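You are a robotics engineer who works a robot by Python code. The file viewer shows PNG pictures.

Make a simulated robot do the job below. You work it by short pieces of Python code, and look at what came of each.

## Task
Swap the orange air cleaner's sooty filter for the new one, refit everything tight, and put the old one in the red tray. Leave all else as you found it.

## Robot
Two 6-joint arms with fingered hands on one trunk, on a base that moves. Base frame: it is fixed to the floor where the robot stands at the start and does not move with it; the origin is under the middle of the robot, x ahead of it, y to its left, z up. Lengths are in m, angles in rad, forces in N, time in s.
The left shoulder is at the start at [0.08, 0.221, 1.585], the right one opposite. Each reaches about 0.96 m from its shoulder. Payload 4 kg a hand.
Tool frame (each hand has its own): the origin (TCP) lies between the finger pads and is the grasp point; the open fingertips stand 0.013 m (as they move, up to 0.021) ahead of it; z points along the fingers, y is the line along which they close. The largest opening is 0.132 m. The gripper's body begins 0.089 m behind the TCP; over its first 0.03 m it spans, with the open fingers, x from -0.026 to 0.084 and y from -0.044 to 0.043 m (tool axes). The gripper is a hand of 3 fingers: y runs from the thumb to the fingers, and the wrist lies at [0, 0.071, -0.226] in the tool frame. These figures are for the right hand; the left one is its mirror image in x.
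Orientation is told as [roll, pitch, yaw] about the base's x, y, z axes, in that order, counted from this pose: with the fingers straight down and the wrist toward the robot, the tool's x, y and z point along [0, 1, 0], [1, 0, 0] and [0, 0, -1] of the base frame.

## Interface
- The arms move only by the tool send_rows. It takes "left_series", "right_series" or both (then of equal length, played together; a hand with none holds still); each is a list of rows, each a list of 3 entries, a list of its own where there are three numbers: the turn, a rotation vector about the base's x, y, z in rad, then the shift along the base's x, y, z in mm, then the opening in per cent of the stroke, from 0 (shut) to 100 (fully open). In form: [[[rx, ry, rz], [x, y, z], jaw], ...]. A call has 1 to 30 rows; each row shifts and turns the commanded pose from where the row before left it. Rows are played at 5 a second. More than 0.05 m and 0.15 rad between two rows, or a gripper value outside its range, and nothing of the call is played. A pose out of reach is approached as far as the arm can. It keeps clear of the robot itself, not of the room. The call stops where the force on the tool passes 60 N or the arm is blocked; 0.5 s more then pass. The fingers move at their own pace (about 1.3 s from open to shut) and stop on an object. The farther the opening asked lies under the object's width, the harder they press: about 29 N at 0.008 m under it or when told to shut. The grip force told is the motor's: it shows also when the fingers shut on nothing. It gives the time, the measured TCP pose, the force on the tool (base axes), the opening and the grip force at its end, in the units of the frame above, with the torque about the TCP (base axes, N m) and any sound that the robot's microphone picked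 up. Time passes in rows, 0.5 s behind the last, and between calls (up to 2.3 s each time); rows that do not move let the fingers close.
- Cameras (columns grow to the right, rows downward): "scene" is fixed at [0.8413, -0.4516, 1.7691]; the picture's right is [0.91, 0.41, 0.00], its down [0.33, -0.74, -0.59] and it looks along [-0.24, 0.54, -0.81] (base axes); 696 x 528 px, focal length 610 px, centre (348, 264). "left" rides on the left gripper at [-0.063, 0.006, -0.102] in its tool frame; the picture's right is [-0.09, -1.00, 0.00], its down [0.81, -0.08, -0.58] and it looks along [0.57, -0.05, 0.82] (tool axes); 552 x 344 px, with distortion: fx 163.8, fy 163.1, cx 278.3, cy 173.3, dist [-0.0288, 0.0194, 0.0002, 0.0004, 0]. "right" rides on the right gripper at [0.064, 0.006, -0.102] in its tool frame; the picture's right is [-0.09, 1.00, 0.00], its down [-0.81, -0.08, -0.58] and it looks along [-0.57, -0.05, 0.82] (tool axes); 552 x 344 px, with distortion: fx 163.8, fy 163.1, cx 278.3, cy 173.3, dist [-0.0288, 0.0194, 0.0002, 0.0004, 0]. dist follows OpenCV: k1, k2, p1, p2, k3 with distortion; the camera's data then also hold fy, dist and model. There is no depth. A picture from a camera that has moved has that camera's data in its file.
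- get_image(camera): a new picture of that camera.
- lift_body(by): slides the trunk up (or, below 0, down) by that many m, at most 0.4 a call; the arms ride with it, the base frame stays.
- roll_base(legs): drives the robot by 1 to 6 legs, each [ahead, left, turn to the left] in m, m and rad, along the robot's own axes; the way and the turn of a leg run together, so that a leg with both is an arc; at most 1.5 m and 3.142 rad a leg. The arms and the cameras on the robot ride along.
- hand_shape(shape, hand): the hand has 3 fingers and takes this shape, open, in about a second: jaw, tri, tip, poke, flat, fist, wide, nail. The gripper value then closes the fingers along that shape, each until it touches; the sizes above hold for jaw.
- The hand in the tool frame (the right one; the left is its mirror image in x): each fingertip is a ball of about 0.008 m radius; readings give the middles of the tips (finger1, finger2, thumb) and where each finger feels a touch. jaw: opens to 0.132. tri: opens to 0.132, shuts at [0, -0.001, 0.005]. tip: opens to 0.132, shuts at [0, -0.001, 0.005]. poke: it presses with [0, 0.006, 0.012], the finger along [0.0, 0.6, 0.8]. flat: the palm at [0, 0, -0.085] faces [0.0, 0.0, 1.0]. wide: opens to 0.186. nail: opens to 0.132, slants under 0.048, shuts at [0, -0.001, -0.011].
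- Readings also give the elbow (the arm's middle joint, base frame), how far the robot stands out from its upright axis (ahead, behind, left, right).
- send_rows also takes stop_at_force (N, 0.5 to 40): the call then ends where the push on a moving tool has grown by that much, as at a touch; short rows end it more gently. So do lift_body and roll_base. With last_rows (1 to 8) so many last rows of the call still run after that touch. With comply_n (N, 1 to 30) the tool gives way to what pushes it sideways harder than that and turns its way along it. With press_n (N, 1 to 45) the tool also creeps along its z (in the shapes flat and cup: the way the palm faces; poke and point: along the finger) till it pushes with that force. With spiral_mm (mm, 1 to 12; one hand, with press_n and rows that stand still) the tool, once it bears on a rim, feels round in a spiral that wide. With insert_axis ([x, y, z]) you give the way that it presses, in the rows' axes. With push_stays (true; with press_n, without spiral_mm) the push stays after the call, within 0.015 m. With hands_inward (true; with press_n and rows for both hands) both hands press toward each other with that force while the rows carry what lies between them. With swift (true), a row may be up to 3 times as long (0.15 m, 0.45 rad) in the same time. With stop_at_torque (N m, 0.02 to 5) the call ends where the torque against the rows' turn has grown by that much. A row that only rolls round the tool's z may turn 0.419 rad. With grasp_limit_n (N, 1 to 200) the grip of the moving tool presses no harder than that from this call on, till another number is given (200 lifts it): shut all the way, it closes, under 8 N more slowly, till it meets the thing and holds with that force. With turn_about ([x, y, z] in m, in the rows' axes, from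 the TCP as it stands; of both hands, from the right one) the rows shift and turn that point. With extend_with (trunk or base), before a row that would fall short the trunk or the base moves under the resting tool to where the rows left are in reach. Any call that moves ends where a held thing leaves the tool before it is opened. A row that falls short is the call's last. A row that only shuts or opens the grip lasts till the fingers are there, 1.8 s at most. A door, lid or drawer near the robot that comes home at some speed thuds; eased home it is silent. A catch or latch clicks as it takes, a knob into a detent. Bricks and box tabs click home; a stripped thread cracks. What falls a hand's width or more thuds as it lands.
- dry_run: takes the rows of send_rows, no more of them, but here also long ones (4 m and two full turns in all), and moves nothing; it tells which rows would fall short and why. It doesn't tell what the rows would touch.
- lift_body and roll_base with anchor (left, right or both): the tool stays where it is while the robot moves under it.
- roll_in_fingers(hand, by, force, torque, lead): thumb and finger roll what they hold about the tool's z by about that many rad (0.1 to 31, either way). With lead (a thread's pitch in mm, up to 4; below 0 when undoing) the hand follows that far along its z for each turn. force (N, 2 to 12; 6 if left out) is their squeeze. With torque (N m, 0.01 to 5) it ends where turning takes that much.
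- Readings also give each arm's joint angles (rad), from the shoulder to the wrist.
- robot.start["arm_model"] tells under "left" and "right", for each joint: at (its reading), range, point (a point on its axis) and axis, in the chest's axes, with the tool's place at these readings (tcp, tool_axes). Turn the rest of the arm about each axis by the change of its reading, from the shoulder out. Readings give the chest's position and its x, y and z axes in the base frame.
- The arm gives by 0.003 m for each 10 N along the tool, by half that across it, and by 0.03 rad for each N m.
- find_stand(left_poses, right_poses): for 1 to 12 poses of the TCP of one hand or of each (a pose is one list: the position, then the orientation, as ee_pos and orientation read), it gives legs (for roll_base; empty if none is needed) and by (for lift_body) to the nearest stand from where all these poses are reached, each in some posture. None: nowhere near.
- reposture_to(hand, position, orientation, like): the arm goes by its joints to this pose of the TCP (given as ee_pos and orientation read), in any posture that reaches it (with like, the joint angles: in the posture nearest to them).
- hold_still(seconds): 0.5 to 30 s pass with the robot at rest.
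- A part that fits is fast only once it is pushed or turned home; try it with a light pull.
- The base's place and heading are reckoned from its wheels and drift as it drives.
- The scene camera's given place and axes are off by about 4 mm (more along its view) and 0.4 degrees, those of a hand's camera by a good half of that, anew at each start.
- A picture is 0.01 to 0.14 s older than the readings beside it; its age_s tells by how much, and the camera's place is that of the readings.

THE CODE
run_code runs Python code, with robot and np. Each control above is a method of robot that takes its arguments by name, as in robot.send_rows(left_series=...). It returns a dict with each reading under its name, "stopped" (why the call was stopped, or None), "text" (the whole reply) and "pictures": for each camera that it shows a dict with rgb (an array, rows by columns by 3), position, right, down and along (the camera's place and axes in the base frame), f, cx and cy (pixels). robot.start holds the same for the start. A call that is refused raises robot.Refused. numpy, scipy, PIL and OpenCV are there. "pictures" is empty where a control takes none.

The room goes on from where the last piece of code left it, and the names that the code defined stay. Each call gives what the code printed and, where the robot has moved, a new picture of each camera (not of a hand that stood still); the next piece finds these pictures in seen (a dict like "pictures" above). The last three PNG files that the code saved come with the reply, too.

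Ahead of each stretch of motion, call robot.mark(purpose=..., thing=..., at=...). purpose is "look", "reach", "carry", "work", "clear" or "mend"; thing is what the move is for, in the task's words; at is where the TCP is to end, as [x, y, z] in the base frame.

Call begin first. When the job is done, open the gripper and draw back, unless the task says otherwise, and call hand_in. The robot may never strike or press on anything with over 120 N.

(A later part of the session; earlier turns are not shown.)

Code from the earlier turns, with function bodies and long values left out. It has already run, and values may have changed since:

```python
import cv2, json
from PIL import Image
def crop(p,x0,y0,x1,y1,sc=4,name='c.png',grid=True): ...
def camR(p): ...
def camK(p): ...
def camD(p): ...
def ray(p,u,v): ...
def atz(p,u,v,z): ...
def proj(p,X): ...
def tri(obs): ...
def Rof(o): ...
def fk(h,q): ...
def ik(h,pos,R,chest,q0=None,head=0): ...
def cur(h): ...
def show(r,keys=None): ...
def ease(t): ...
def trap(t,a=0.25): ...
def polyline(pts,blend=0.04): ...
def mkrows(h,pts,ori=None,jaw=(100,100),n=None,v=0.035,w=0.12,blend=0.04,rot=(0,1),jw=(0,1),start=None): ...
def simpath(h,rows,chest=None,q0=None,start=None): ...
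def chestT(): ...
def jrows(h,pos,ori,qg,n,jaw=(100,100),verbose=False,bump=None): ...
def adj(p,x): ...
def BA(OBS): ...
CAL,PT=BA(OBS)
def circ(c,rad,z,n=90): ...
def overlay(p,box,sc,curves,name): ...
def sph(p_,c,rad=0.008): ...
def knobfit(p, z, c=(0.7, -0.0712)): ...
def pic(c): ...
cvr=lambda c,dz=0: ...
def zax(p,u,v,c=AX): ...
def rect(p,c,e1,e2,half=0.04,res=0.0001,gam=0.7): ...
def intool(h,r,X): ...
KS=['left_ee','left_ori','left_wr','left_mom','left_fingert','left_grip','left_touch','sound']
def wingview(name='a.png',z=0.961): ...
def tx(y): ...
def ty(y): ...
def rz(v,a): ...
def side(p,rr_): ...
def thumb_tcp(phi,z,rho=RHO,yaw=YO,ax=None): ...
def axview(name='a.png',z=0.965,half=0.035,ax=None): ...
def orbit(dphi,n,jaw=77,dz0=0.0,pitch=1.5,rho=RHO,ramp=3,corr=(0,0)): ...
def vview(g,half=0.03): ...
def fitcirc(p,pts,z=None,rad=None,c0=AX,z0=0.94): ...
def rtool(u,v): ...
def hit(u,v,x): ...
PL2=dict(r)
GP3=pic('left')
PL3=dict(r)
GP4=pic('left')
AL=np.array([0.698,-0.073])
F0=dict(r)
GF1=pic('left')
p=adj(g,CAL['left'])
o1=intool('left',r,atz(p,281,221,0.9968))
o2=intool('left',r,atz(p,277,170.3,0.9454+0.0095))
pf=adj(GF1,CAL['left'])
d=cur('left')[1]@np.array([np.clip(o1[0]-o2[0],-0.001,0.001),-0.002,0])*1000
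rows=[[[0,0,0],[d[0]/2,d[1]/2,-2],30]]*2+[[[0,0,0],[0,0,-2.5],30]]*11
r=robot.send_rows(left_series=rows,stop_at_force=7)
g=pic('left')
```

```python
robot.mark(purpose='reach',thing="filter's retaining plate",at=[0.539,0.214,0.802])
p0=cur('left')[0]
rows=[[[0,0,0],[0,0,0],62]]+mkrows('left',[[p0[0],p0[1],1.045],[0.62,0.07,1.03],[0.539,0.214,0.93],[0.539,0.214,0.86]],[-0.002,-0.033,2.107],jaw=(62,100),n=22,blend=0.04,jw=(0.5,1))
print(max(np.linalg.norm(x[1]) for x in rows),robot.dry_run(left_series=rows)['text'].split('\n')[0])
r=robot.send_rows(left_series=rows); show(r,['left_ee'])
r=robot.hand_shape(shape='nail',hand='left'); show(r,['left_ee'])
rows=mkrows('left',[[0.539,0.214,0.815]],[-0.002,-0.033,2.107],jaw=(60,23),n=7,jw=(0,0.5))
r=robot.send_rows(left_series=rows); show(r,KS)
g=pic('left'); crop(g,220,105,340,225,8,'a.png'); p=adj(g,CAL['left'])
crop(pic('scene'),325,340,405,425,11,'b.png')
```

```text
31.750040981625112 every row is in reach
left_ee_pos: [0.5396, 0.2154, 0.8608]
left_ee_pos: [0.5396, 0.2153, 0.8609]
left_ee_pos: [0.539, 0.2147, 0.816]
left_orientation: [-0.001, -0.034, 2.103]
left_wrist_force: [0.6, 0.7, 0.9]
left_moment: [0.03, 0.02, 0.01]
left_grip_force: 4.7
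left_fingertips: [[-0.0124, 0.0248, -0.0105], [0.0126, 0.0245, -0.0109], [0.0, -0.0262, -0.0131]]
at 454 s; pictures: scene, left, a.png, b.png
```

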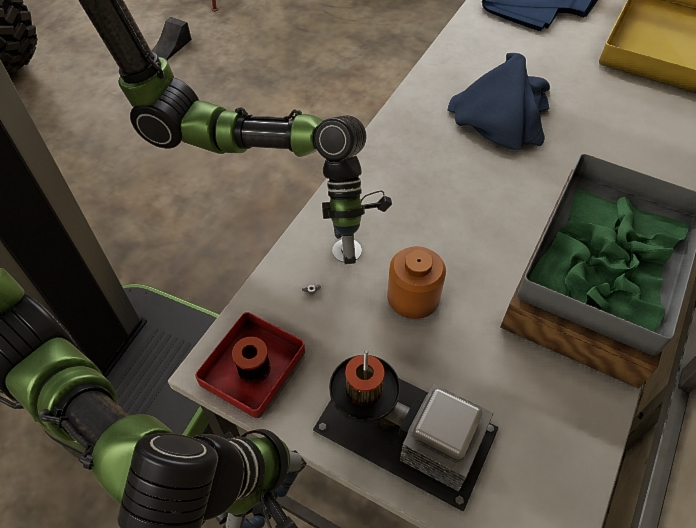

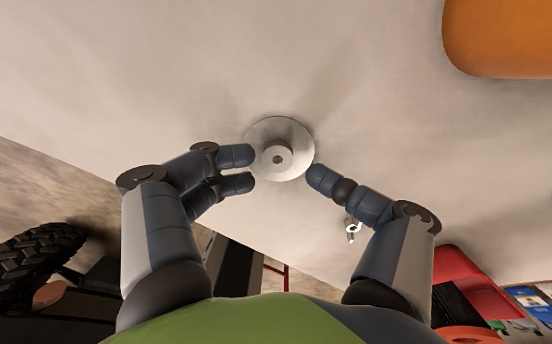

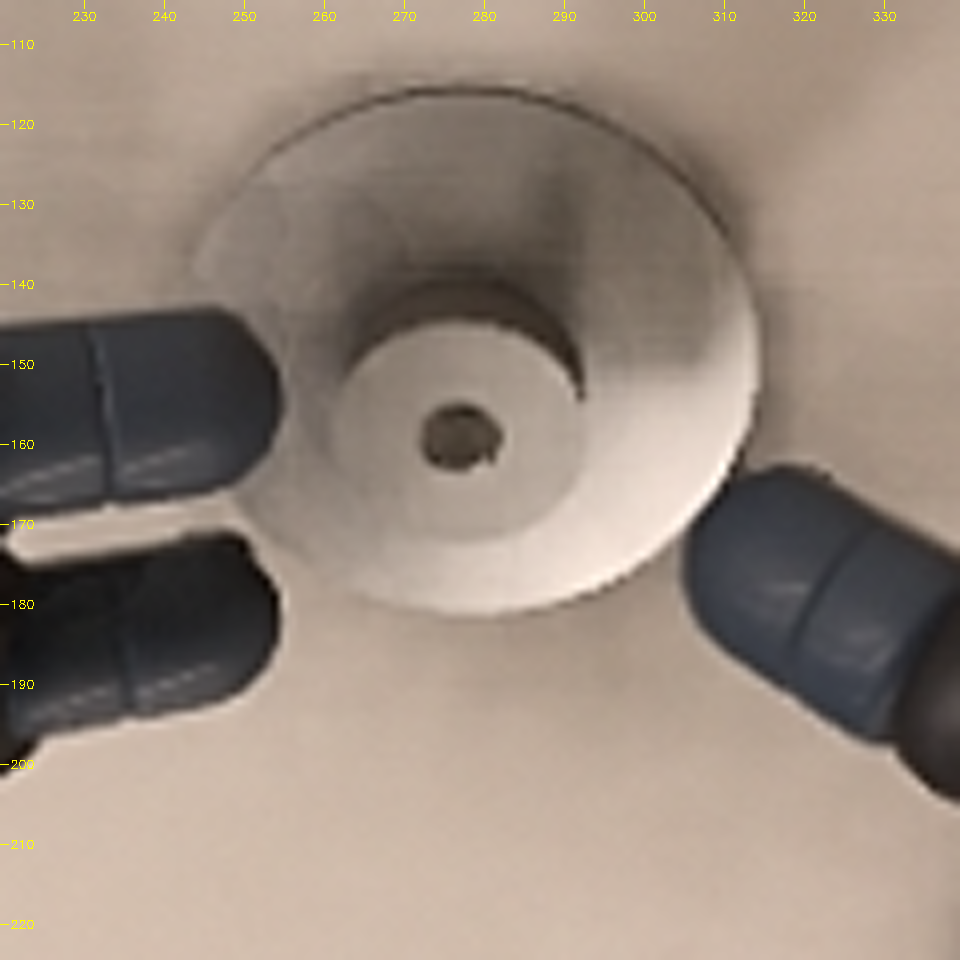

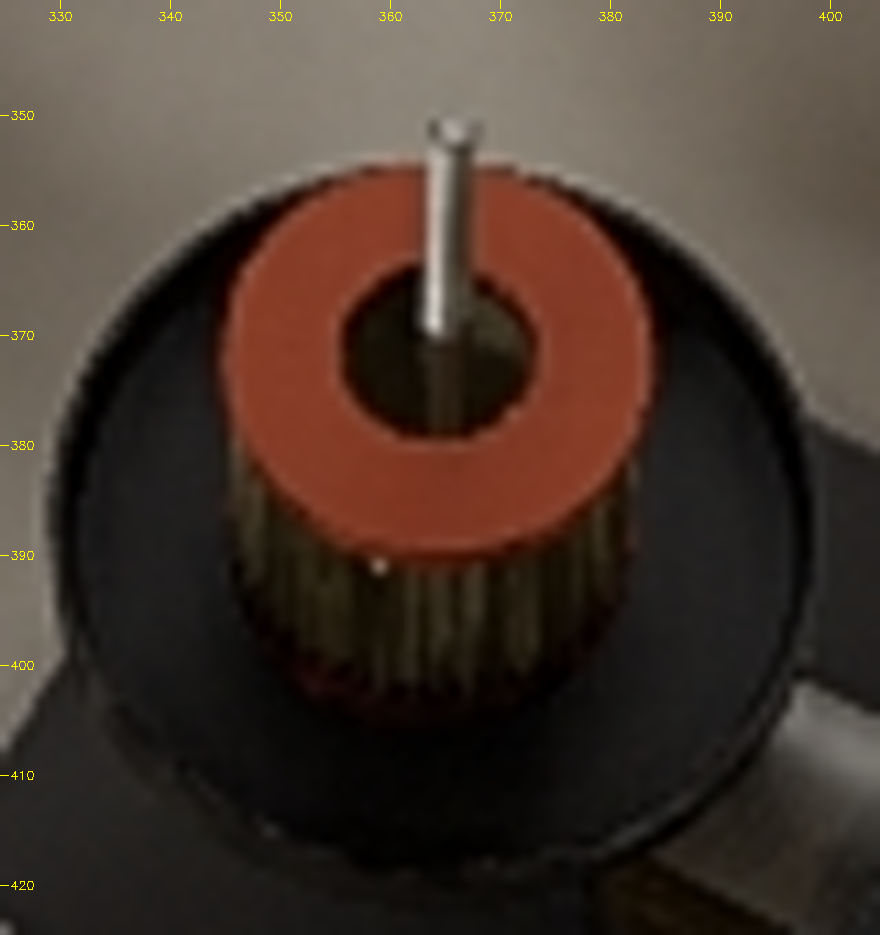

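```python
zb=0.8016+0.0105
a=atz(p,277,159,zb)-cur('left')[0]; b=atz(adj(GP4,CAL['left']),276.7,169.7,zb)-np.array(PL3['left_ee_pos']); d=(a-b)*1000; print(d)
r=robot.send_rows(left_series=[[[0,0,0],[d[0]/2,d[1]/2,-5],22],[[0,0,0],[d[0]/2,d[1]/2,-5],22]]); show(r,['left_ee'])
r=robot.send_rows(left_series=[[[0,0,0],[0,0,0],22]]*7+[[[0,0,0],[0,0,0],0]]*4,press_n=4,grasp_limit_n=12); show(r,KS+['left_mean'])
GP5=pic('left'); crop(GP5,220,120,340,240,8,'a.png'); PL4=dict(r)
robot.mark(purpose='carry',thing="filter's retaining plate",at=[0.6998,-0.074,0.937])
r=robot.send_rows(left_series=[[[0,0,0],[0,0,z],0] for z in (2,4,6,8)]); show(r,KS)
GP6=pic('left'); crop(GP6,220,120,340,240,8,'b.png')
```

```text
[  1.27156897  -0.05305627 -14.4       ]
left_ee_pos: [0.5385, 0.2115, 0.8052]
left_ee_pos: [0.5388, 0.2143, 0.8011]
left_orientation: [-0.001, -0.034, 2.103]
left_wrist_force: [0.0, 0.6, 1.7]
left_mean force: [-0.13, -0.33, 2.83]
left_moment: [0.04, 0.02, -0.04]
left_grip_force: 12.1
left_fingertips: [[-0.0124, 0.0204, -0.0114], [0.0128, 0.015, -0.0107], [0.0002, -0.0137, -0.0135]]
left_touch: [[-0.0092, 0.0139, -0.0094], [0.0069, 0.0097, -0.0055], [-0.0023, -0.0083, -0.012]]
left_ee_pos: [0.5399, 0.2131, 0.82]
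left_orientation: [-0.003, -0.034, 2.103]
left_wrist_force: [0.2, -0.3, -0.9]
left_moment: [-0.01, -0.04, 0.01]
left_grip_force: 11.8
left_fingertips: [[-0.0124, 0.0204, -0.0114], [0.0111, 0.0141, -0.011], [0.0, -0.0132, -0.014]]
left_touch: [[-0.0097, 0.0135, -0.0104], [0.0065, 0.0089, -0.0071], [-0.0023, -0.008, -0.012]]
at 459 s; pictures: scene, left, a.png, b.png
```

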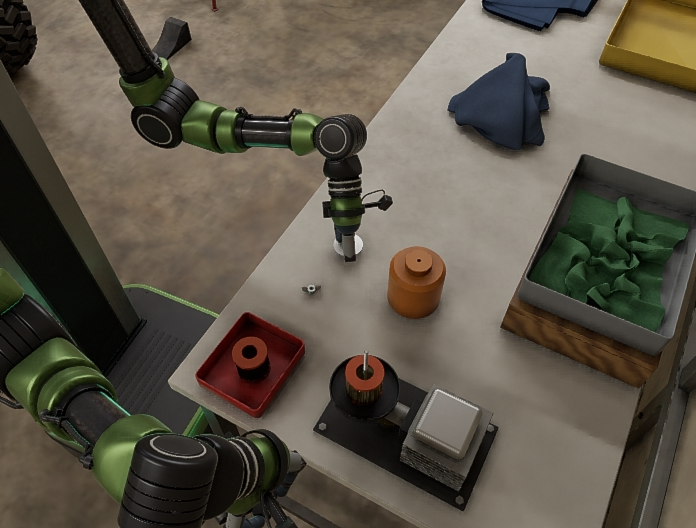

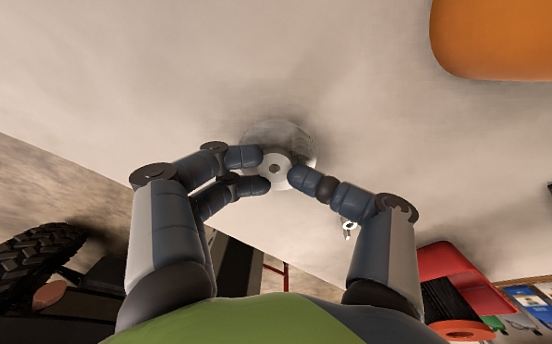

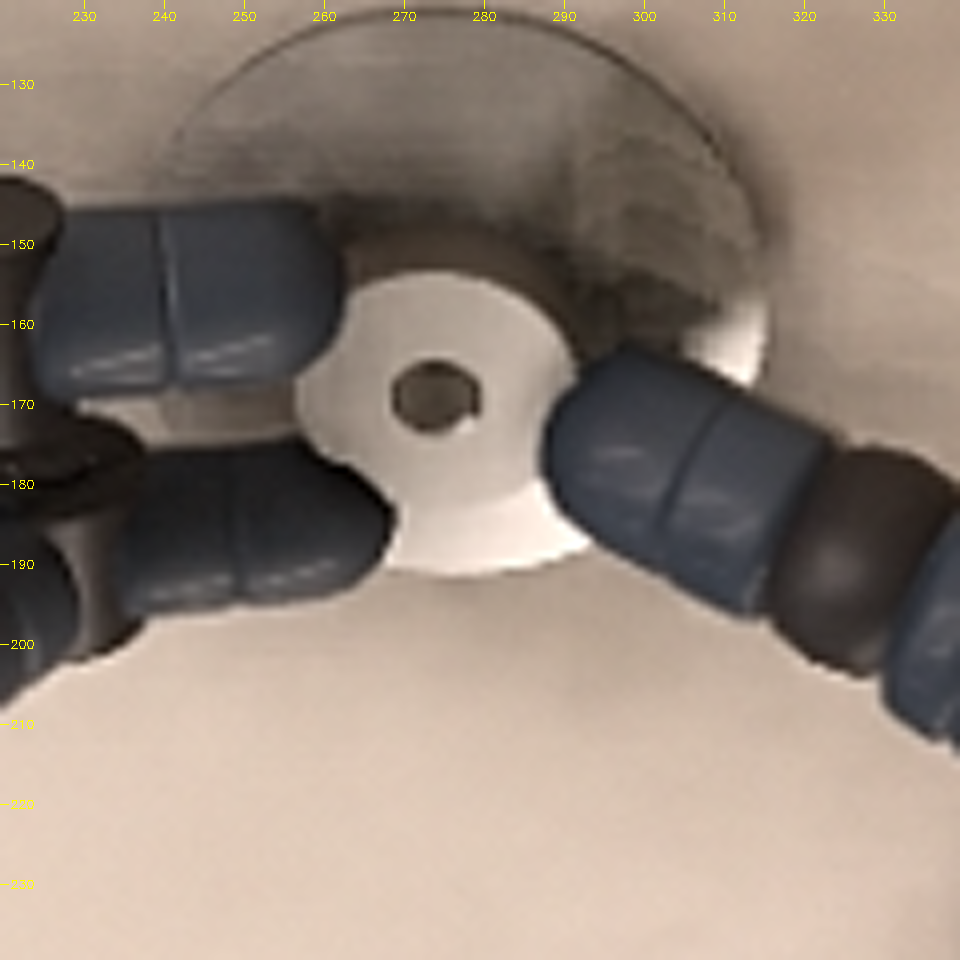

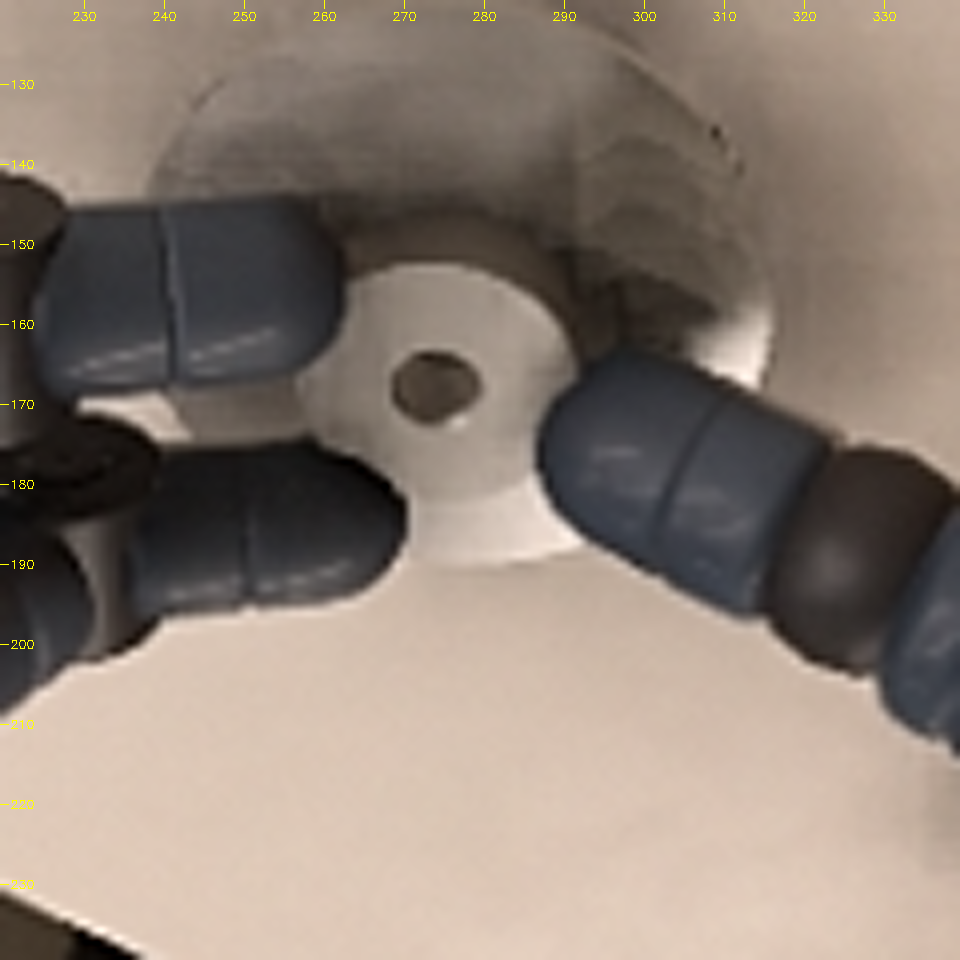

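```python
def holec(g,u0,v0,rad=8):
    x0,y0=int(u0-rad-2),int(v0-rad-2); im=g['rgb'][y0:y0+2*rad+5,x0:x0+2*rad+5].astype(float).mean(2)
    im=cv2.resize(im,None,fx=8,fy=8,interpolation=cv2.INTER_CUBIC); Y,X=np.mgrid[:im.shape[0],:im.shape[1]]; X=(X+.5)/8-.5+x0; Y=(Y+.5)/8-.5+y0
    m=np.hypot(X-u0,Y-v0)<rad; th=(np.percentile(im[m],10)+np.percentile(im[m],85))/2; w=m&(im<th)
    return np.array([X[w].mean(),Y[w].mean()]).round(2)
print(holec(GP5,274,169),holec(GP6,274,168))
r=robot.hold_still(seconds=1.5); show(r,KS+['time','left_mean'])
GP7=pic('left'); print(holec(GP7,274,168)); crop(GP7,220,110,340,230,8,'b.png')
```

```text
[273.87 169.05] [273.71 167.9 ]
time_s: 460.8
left_ee_pos: [0.5398, 0.2132, 0.8198]
left_orientation: [-0.001, -0.034, 2.103]
left_wrist_force: [-0.7, -0.2, -0.8]
left_mean force: [-0.16, 0.02, -0.14]
left_moment: [0.03, 0.0, 0.02]
left_grip_force: 12.3
left_fingertips: [[-0.0124, 0.0204, -0.0114], [0.0121, 0.0129, -0.0112], [-0.0003, -0.0135, -0.0131]]
left_touch: [[-0.0088, 0.0139, -0.0103], [0.0065, 0.0096, -0.0077], [-0.0024, -0.0082, -0.0119]]
[274.22 167.81]
at 461 s; pictures: scene, b.png
```

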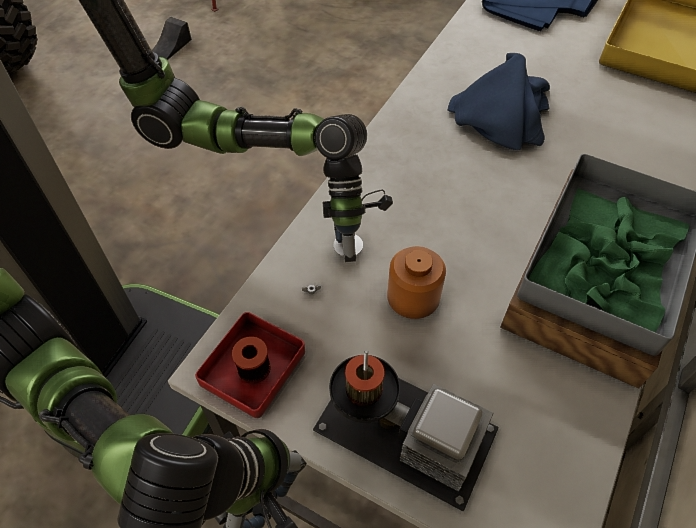

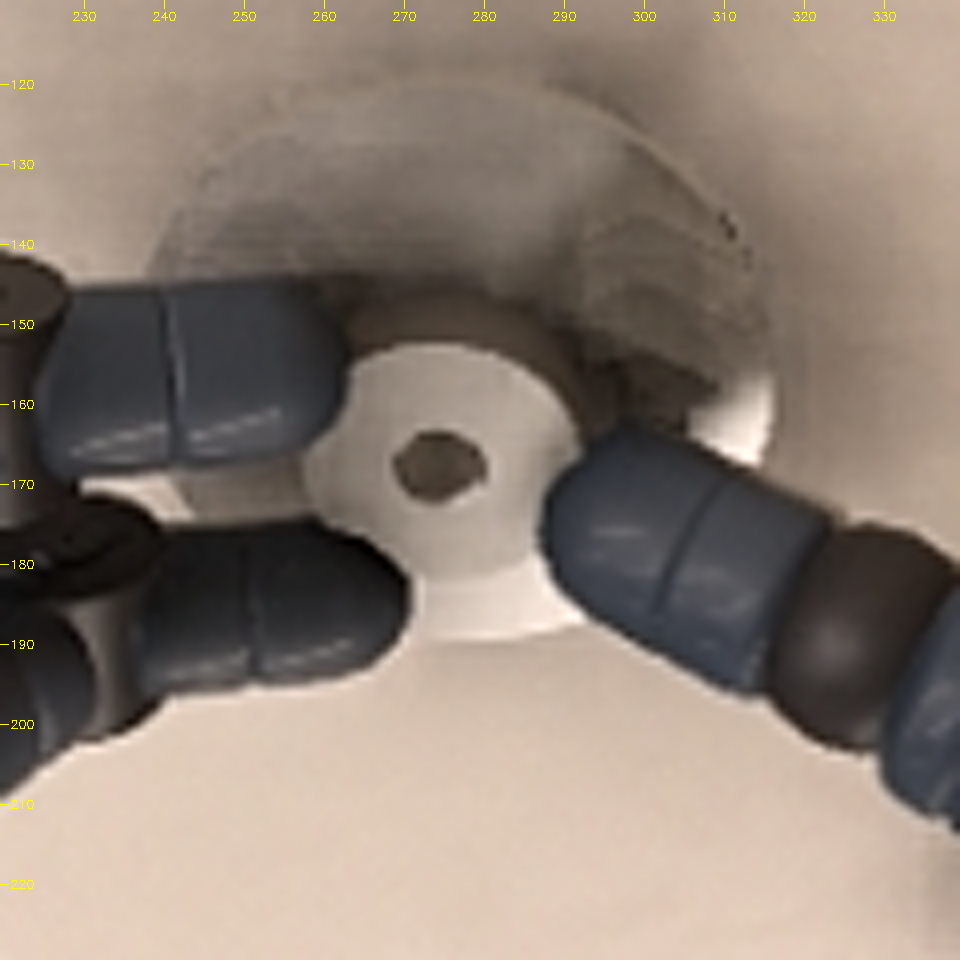

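```python
def toolpt(g,rd,u,v,zt_,h='left'):
    p=adj(g,CAL[h]); R_=Rof(rd[h+'_orientation']); o=R_.T@(np.array(p['position'])-np.array(rd[h+'_ee_pos'])); d=R_.T@ray(p,u,v); return o+d*(zt_-o[2])/d[2]
h0=toolpt(GP3,PL2,*holec(GP3,276.6,170.2),-0.0105); h1=toolpt(GP7,r,*holec(GP7,274,168),-0.0105); print(h0.round(4),h1.round(4))
R_=Rof([-0.003,-0.033,2.107]); tgt=np.array([0.6998,-0.0738,1.005])+R_@(h0-h1); print(tgt)
p0=cur('left')[0]
rows=mkrows('left',[[p0[0],p0[1],0.93],[0.62,0.06,1.03],[tgt[0],tgt[1],1.03],tgt],[-0.003,-0.033,2.107],jaw=0,n=23,blend=0.05)
print(max(np.linalg.norm(x[1]) for x in rows),robot.dry_run(left_series=rows)['text'].split('\n')[0])
r=robot.send_rows(left_series=rows); show(r,KS)
GP8=pic('left'); print(holec(GP8,274,168))
def pair(ga,gb,z,half=0.08,cam='left',c=None,res=0.00022):
    c=AL if c is None else c
    return [rect(adj(g_,CAL[cam]),[c[0],c[1],z],[1,0,0],[0,1,0],half=half,res=res) for g_ in (ga,gb)]
Image.fromarray(np.hstack(pair(GP3,GP8,0.885))).save('a.png')
crop(pic('right'),0,190,130,290,8,'c.png'); crop(pic('scene'),335,315,405,400,11,'b.png')
```

```text
[-0.0009  0.0013 -0.0105] [-0.0035  0.0034 -0.0105]
[ 0.6985859  -0.07693335  1.00492362]
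27.65230159603931 every row is in reach
left_ee_pos: [0.6984, -0.0768, 1.0049]
left_orientation: [-0.011, -0.027, 2.11]
left_wrist_force: [-0.5, -0.4, -0.9]
left_moment: [-0.01, 0.0, 0.01]
left_grip_force: 12.0
left_fingertips: [[-0.0124, 0.0204, -0.0114], [0.0121, 0.0129, -0.0112], [-0.0003, -0.0135, -0.0131]]
left_touch: [[-0.0092, 0.0139, -0.0092], [0.007, 0.0092, -0.0075], [-0.0025, -0.007, -0.0123]]
[274.68 167.66]
at 466 s; pictures: scene, left, a.png, c.png, b.png
```

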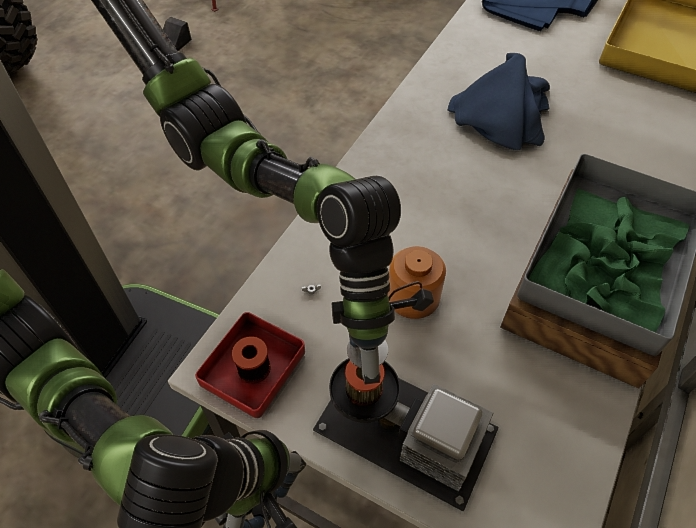

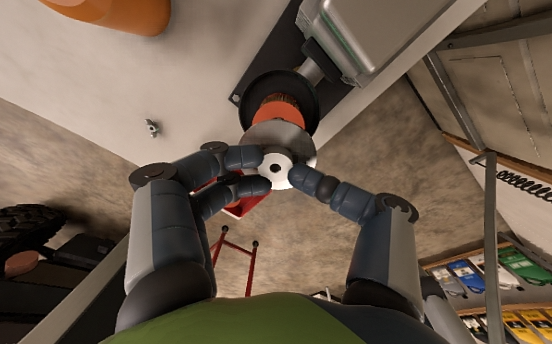

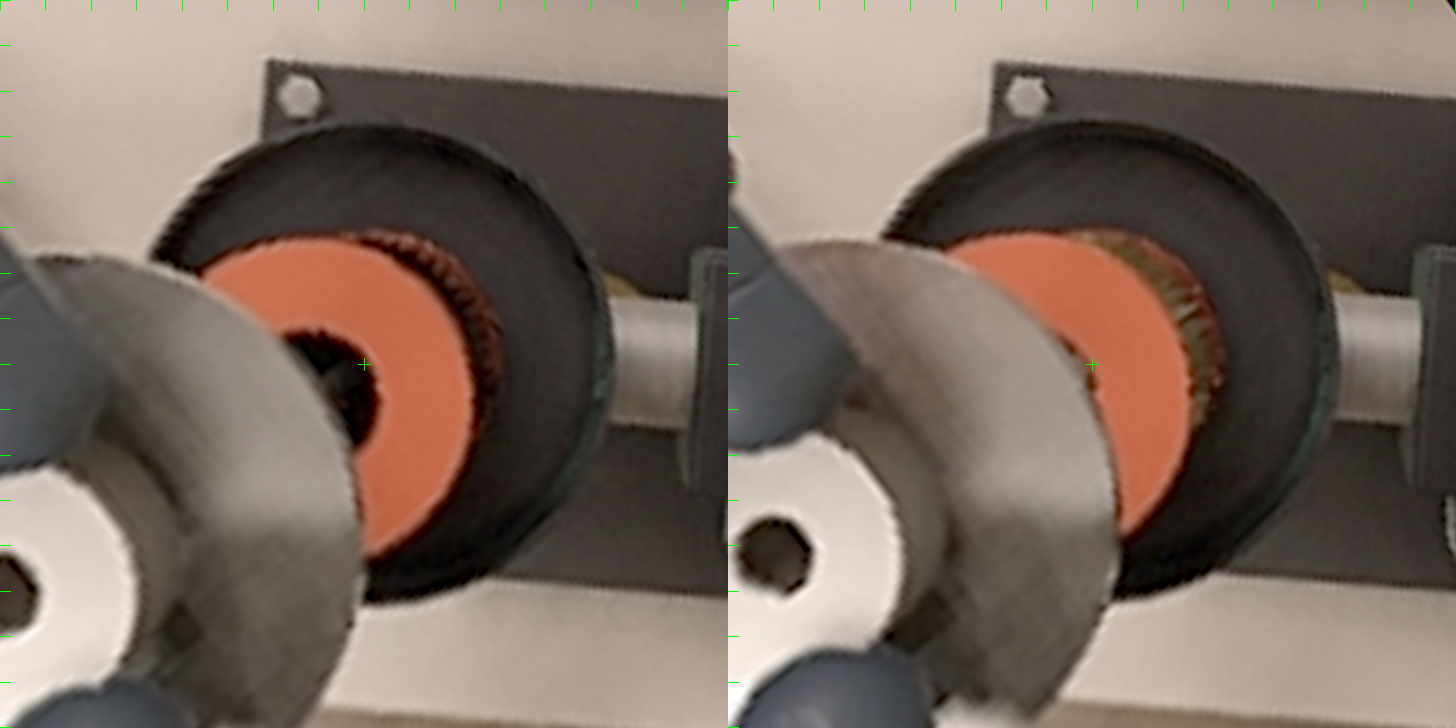

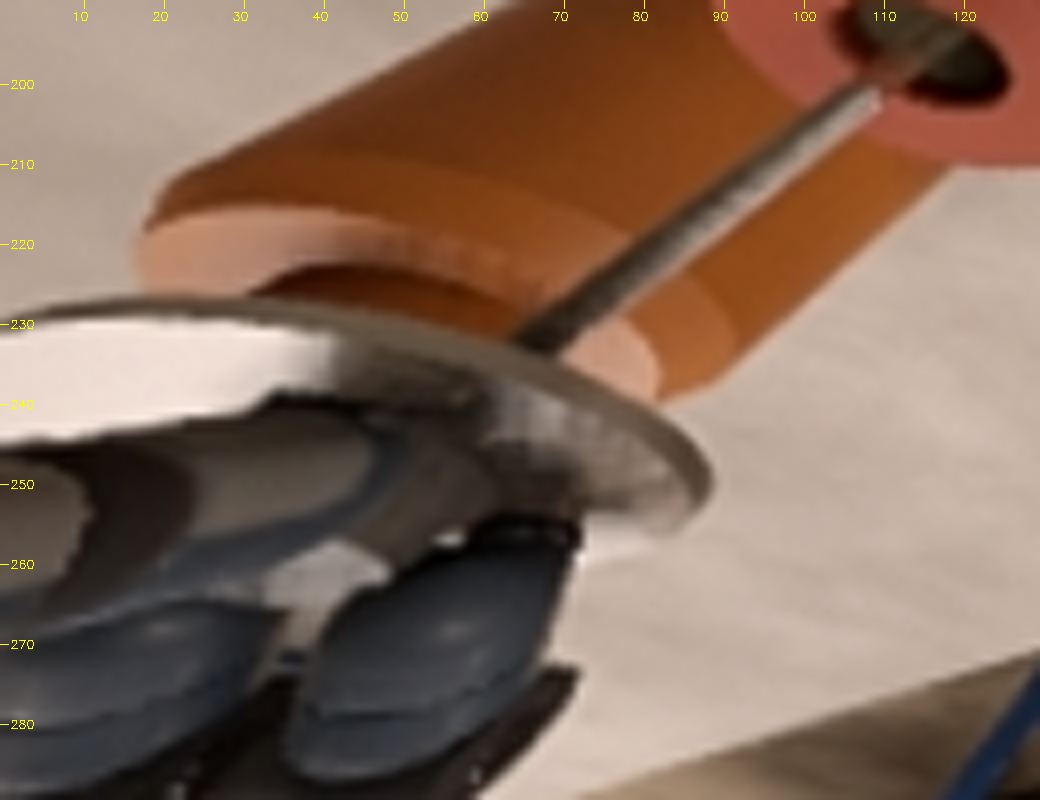

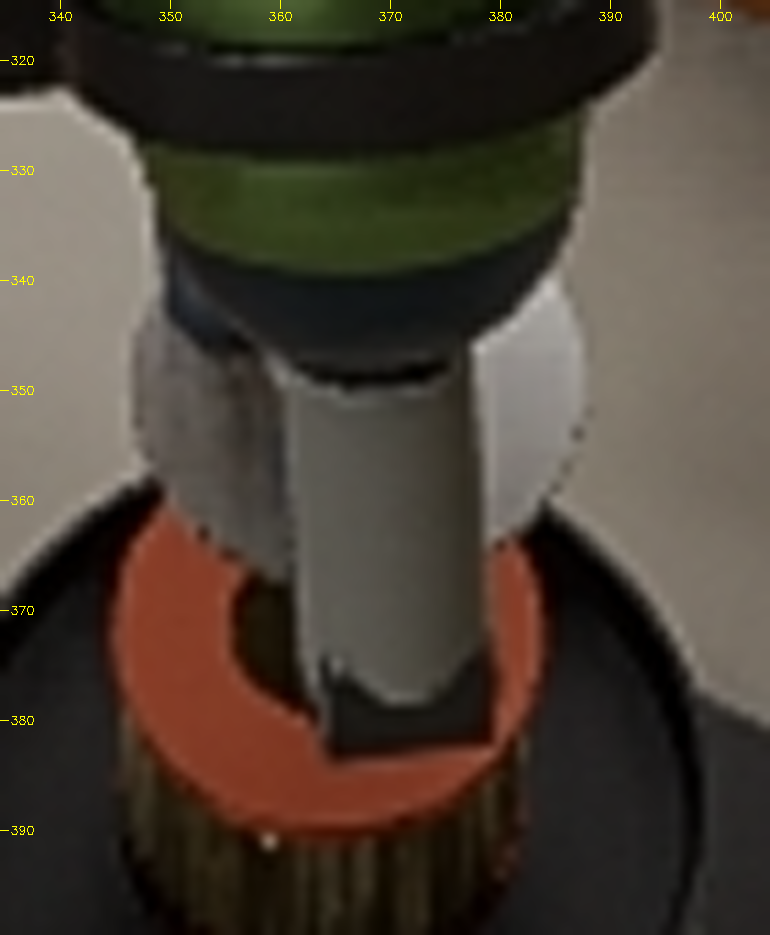

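```python
def w(rd,v): return np.array(rd['left_ee_pos'])+Rof(rd['left_orientation'])@v
h1=toolpt(GP8,r,274.68,167.66,-0.0105)
A=w(PL2,h0)+[-0.0007,0.0005,0]; B=w(r,h1); print(A,B,(A-B)[:2]*1000)
gs=pic('scene'); sc=adj(gs,CAL['scene']); gr=pic('right'); pr=adj(gr,CAL['right'])
S_s=zax(sc,365.8,351.5); S_r=zax(pr,57.5,239.5); print(S_s,S_r)
overlay(sc,(335,325,400,380),15,[circ(S_s,0.0286,1.0065,120)],'a.png')
overlay(pr,(0,210,100,280),10,[circ(S_r,0.0286,1.0055,120),circ(S_r,0.012,1.0155,60)],'b.png')
```

```text
[ 0.69932713 -0.07122777  1.03084058] [ 0.6993483  -0.07132709  1.01555803] [-0.02116911  0.09931499]
[ 0.69986199 -0.07125188  0.99745157] [ 0.69908904 -0.07126812  0.9952552 ]
at 466 s; pictures: a.png, b.png
```

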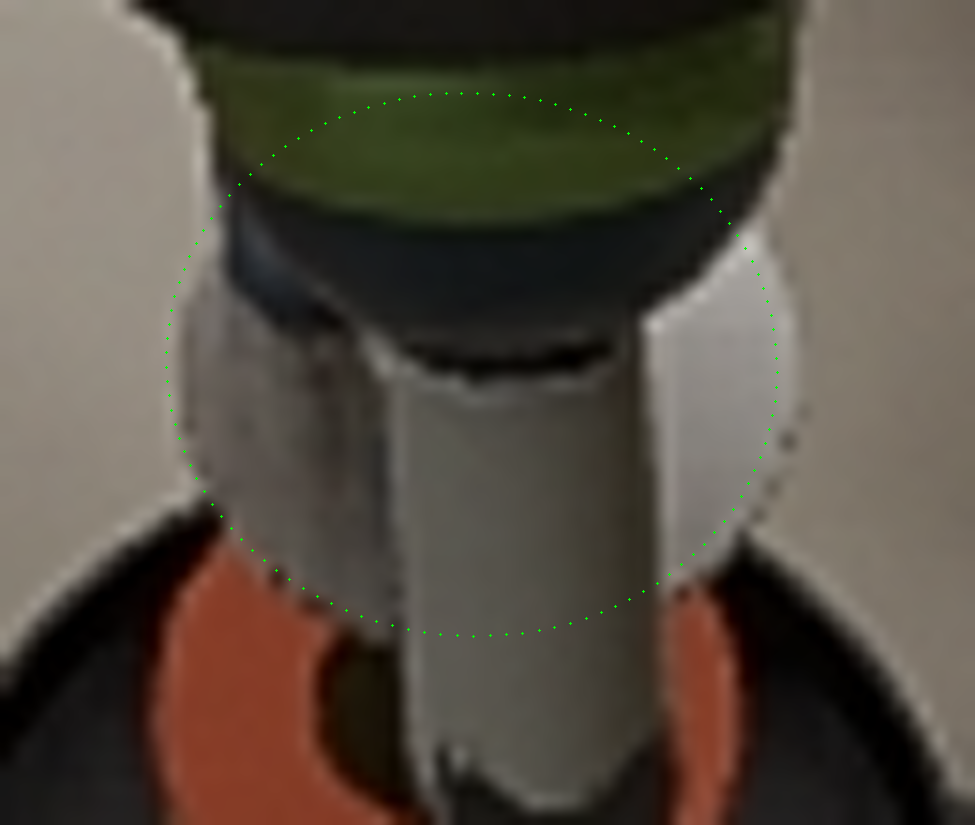

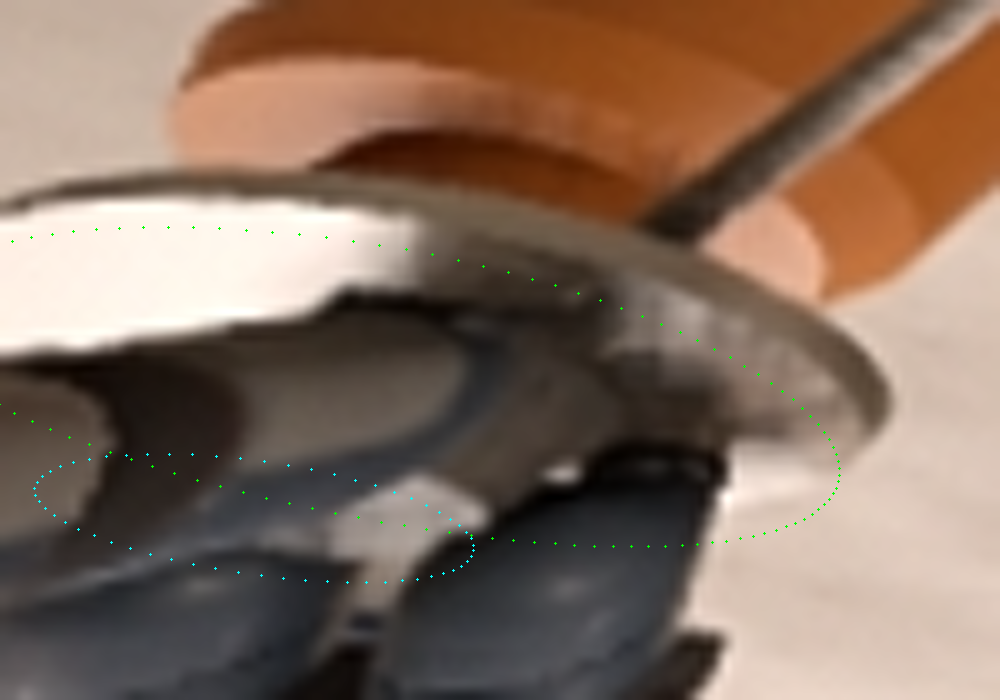

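```python
rows=[[[0,0,0],[-1.2,-0.4,-1],0]]+[[[0,0,0],[0,0,-2],0]]*11
r=robot.send_rows(left_series=rows,stop_at_force=2.5); show(r,KS)
g=pic('left'); crop(g,220,110,340,230,8,'b.png')
```

```text
left_ee_pos: [0.6974, -0.0767, 0.9834]
left_orientation: [-0.011, -0.029, 2.11]
left_wrist_force: [1.1, 0.2, 0.8]
left_moment: [-0.01, 0.06, -0.01]
left_grip_force: 11.9
left_fingertips: [[-0.0124, 0.0204, -0.0114], [0.0121, 0.0129, -0.0112], [-0.0003, -0.0135, -0.0131]]
left_touch: [[-0.0087, 0.0145, -0.0089], [0.0069, 0.0081, -0.0065], [-0.0017, -0.0084, -0.0118]]
at 469 s; pictures: scene, left, b.png
```

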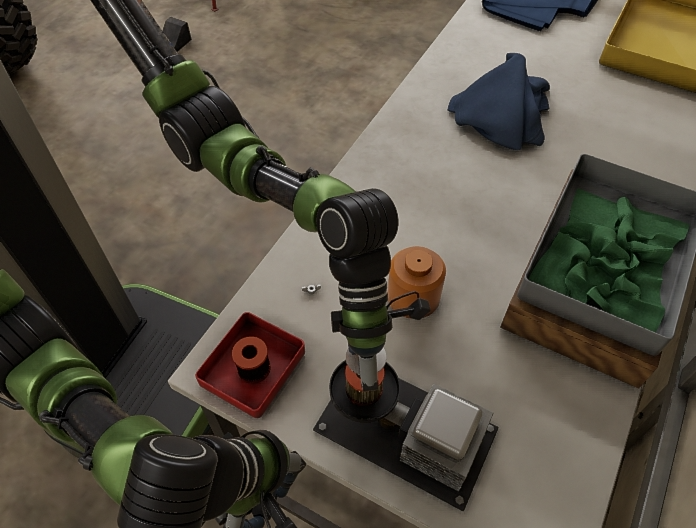

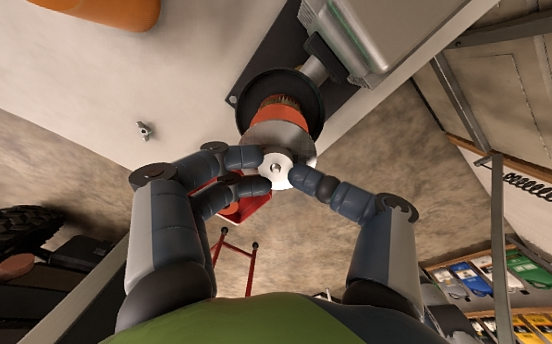

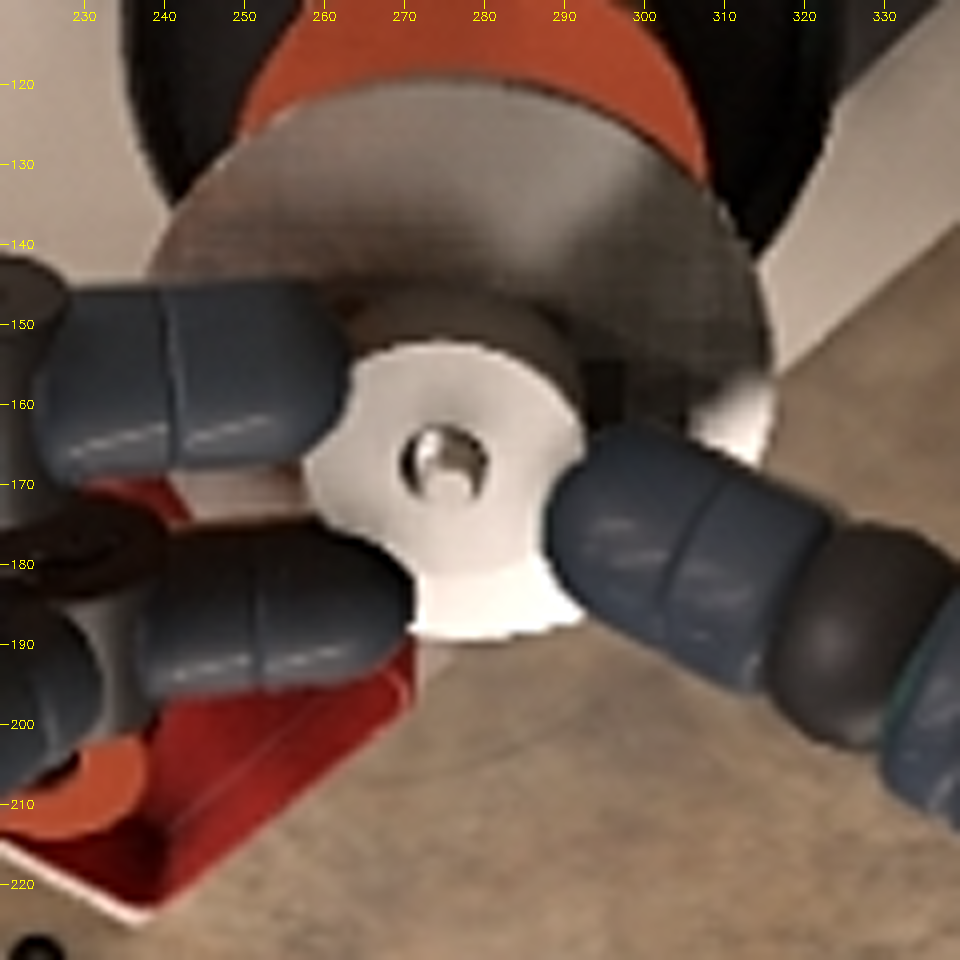

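```python
rows=[[[0,0,0],[0.6,0.2,-3],0]]+[[[0,0,0],[0,0,-5],0]]*7+[[[0,0,0],[0,0,-2.5],0]]*8
r=robot.send_rows(left_series=rows,stop_at_force=4.5); show(r,KS)
g=pic('left'); crop(g,220,110,340,250,7,'b.png'); crop(pic('right'),70,165,150,250,13,'c.png')
```

```text
left_ee_pos: [0.6971, -0.0793, 0.9368]
left_orientation: [-0.011, -0.029, 2.11]
left_wrist_force: [0.6, 0.3, 1.1]
left_moment: [0.04, 0.03, 0.02]
left_grip_force: 11.9
left_fingertips: [[-0.0124, 0.0204, -0.0114], [0.0112, 0.0131, -0.0122], [-0.0003, -0.0135, -0.0131]]
left_touch: [[-0.0083, 0.0143, -0.0092], [0.0074, 0.008, -0.0058], [-0.0022, -0.0081, -0.0118]]
STOPPED stopped in row 14 (left hand): the force on the tool changed by as much as was asked; the commanded pose now lies on the row's line, as far along as the tool got
at 472 s; pictures: scene, left, b.png, c.png
```

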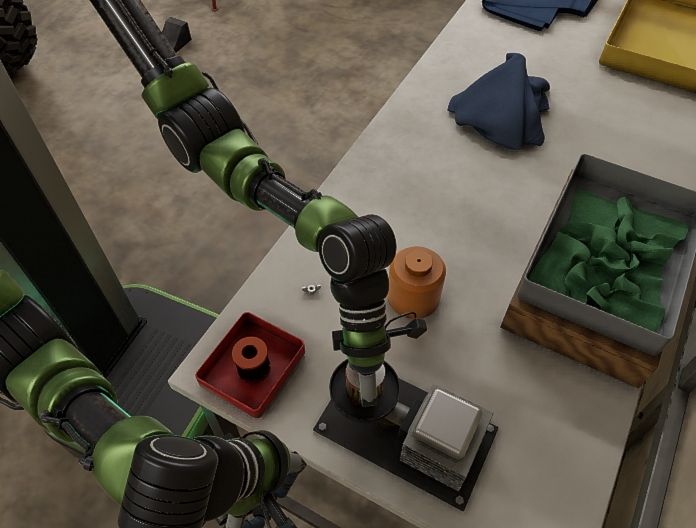

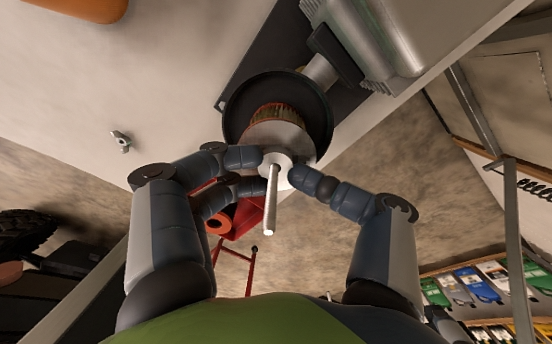

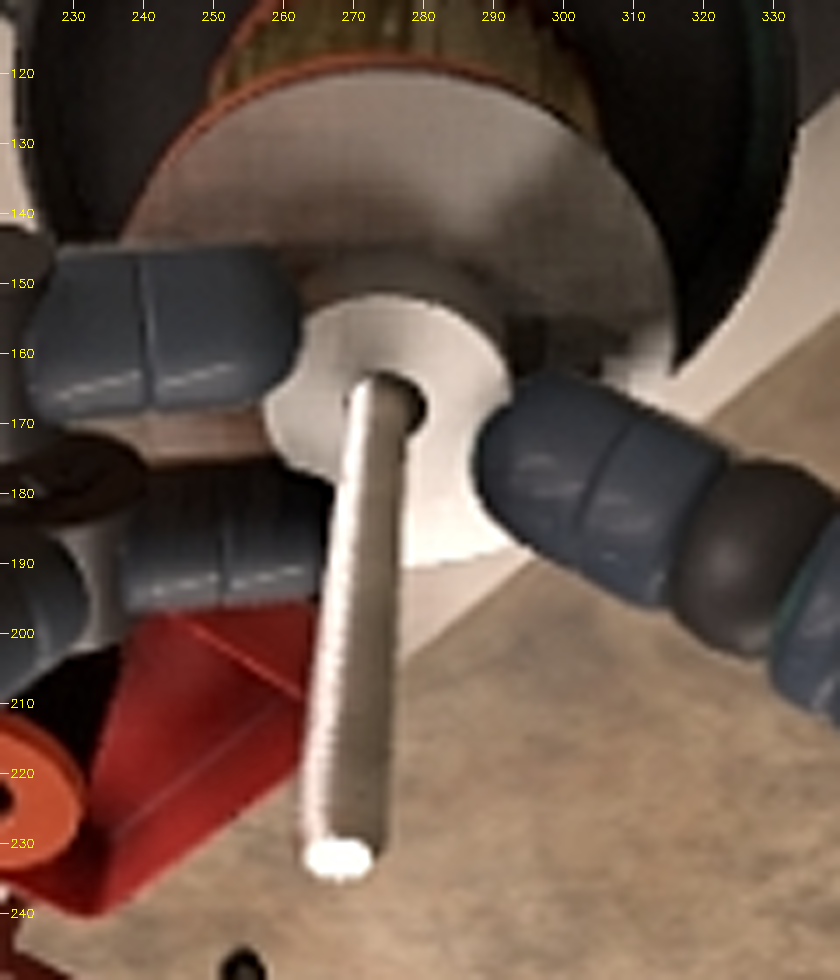

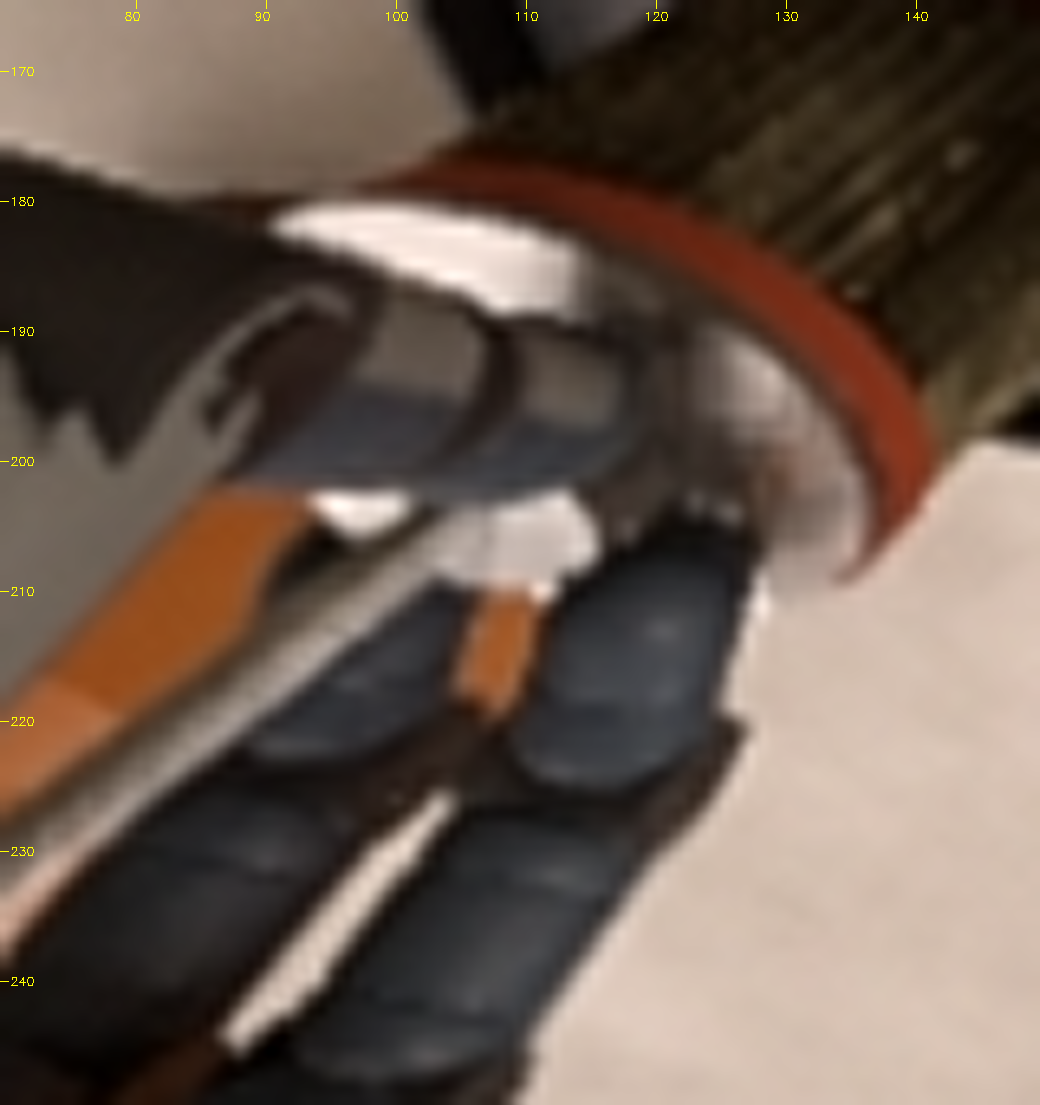

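```python
robot.mark(purpose='reach',thing="filter's wing nut",at=[0.52,0.10,0.815])
p0=cur('left')[0]
rows=[[[0,0,0],[0,0,0.5],27]]+mkrows('left',[[p0[0],p0[1],1.035],[0.60,0.02,1.02],[0.52,0.10,0.93],[0.52,0.10,0.865]],[0,-0.005,2.19],jaw=(27,100),n=20,blend=0.035,jw=(0.45,1))
print(max(np.linalg.norm(x[1]) for x in rows),robot.dry_run(left_series=rows)['text'].split('\n')[0])
r=robot.send_rows(left_series=rows); show(r,['left_ee'])
r=robot.hand_shape(shape='jaw',hand='left'); show(r,['left_ee'])
rows=mkrows('left',[[0.52,0.10,0.826]],[0,-0.005,2.19],jaw=(60,26),n=7,jw=(0,0.5))
r=robot.send_rows(left_series=rows); show(r,KS)
g=pic('left'); crop(g,235,110,325,205,9,'a.png'); p=adj(g,CAL['left'])
crop(pic('scene'),325,340,405,425,11,'b.png')
```

```text
28.424121845963366 every row is in reach
left_ee_pos: [0.5194, 0.1006, 0.8659]
left_ee_pos: [0.5202, 0.1009, 0.8652]
left_ee_pos: [0.5204, 0.101, 0.8247]
left_orientation: [0.001, -0.006, 2.192]
left_wrist_force: [-0.1, 0.7, 0.1]
left_moment: [0.0, 0.02, 0.03]
left_grip_force: 5.6
left_fingertips: [[-0.0126, 0.0276, 0.0052], [0.0114, 0.0262, 0.0049], [-0.0001, -0.0259, 0.003]]
at 481 s; pictures: scene, left, a.png, b.png
```

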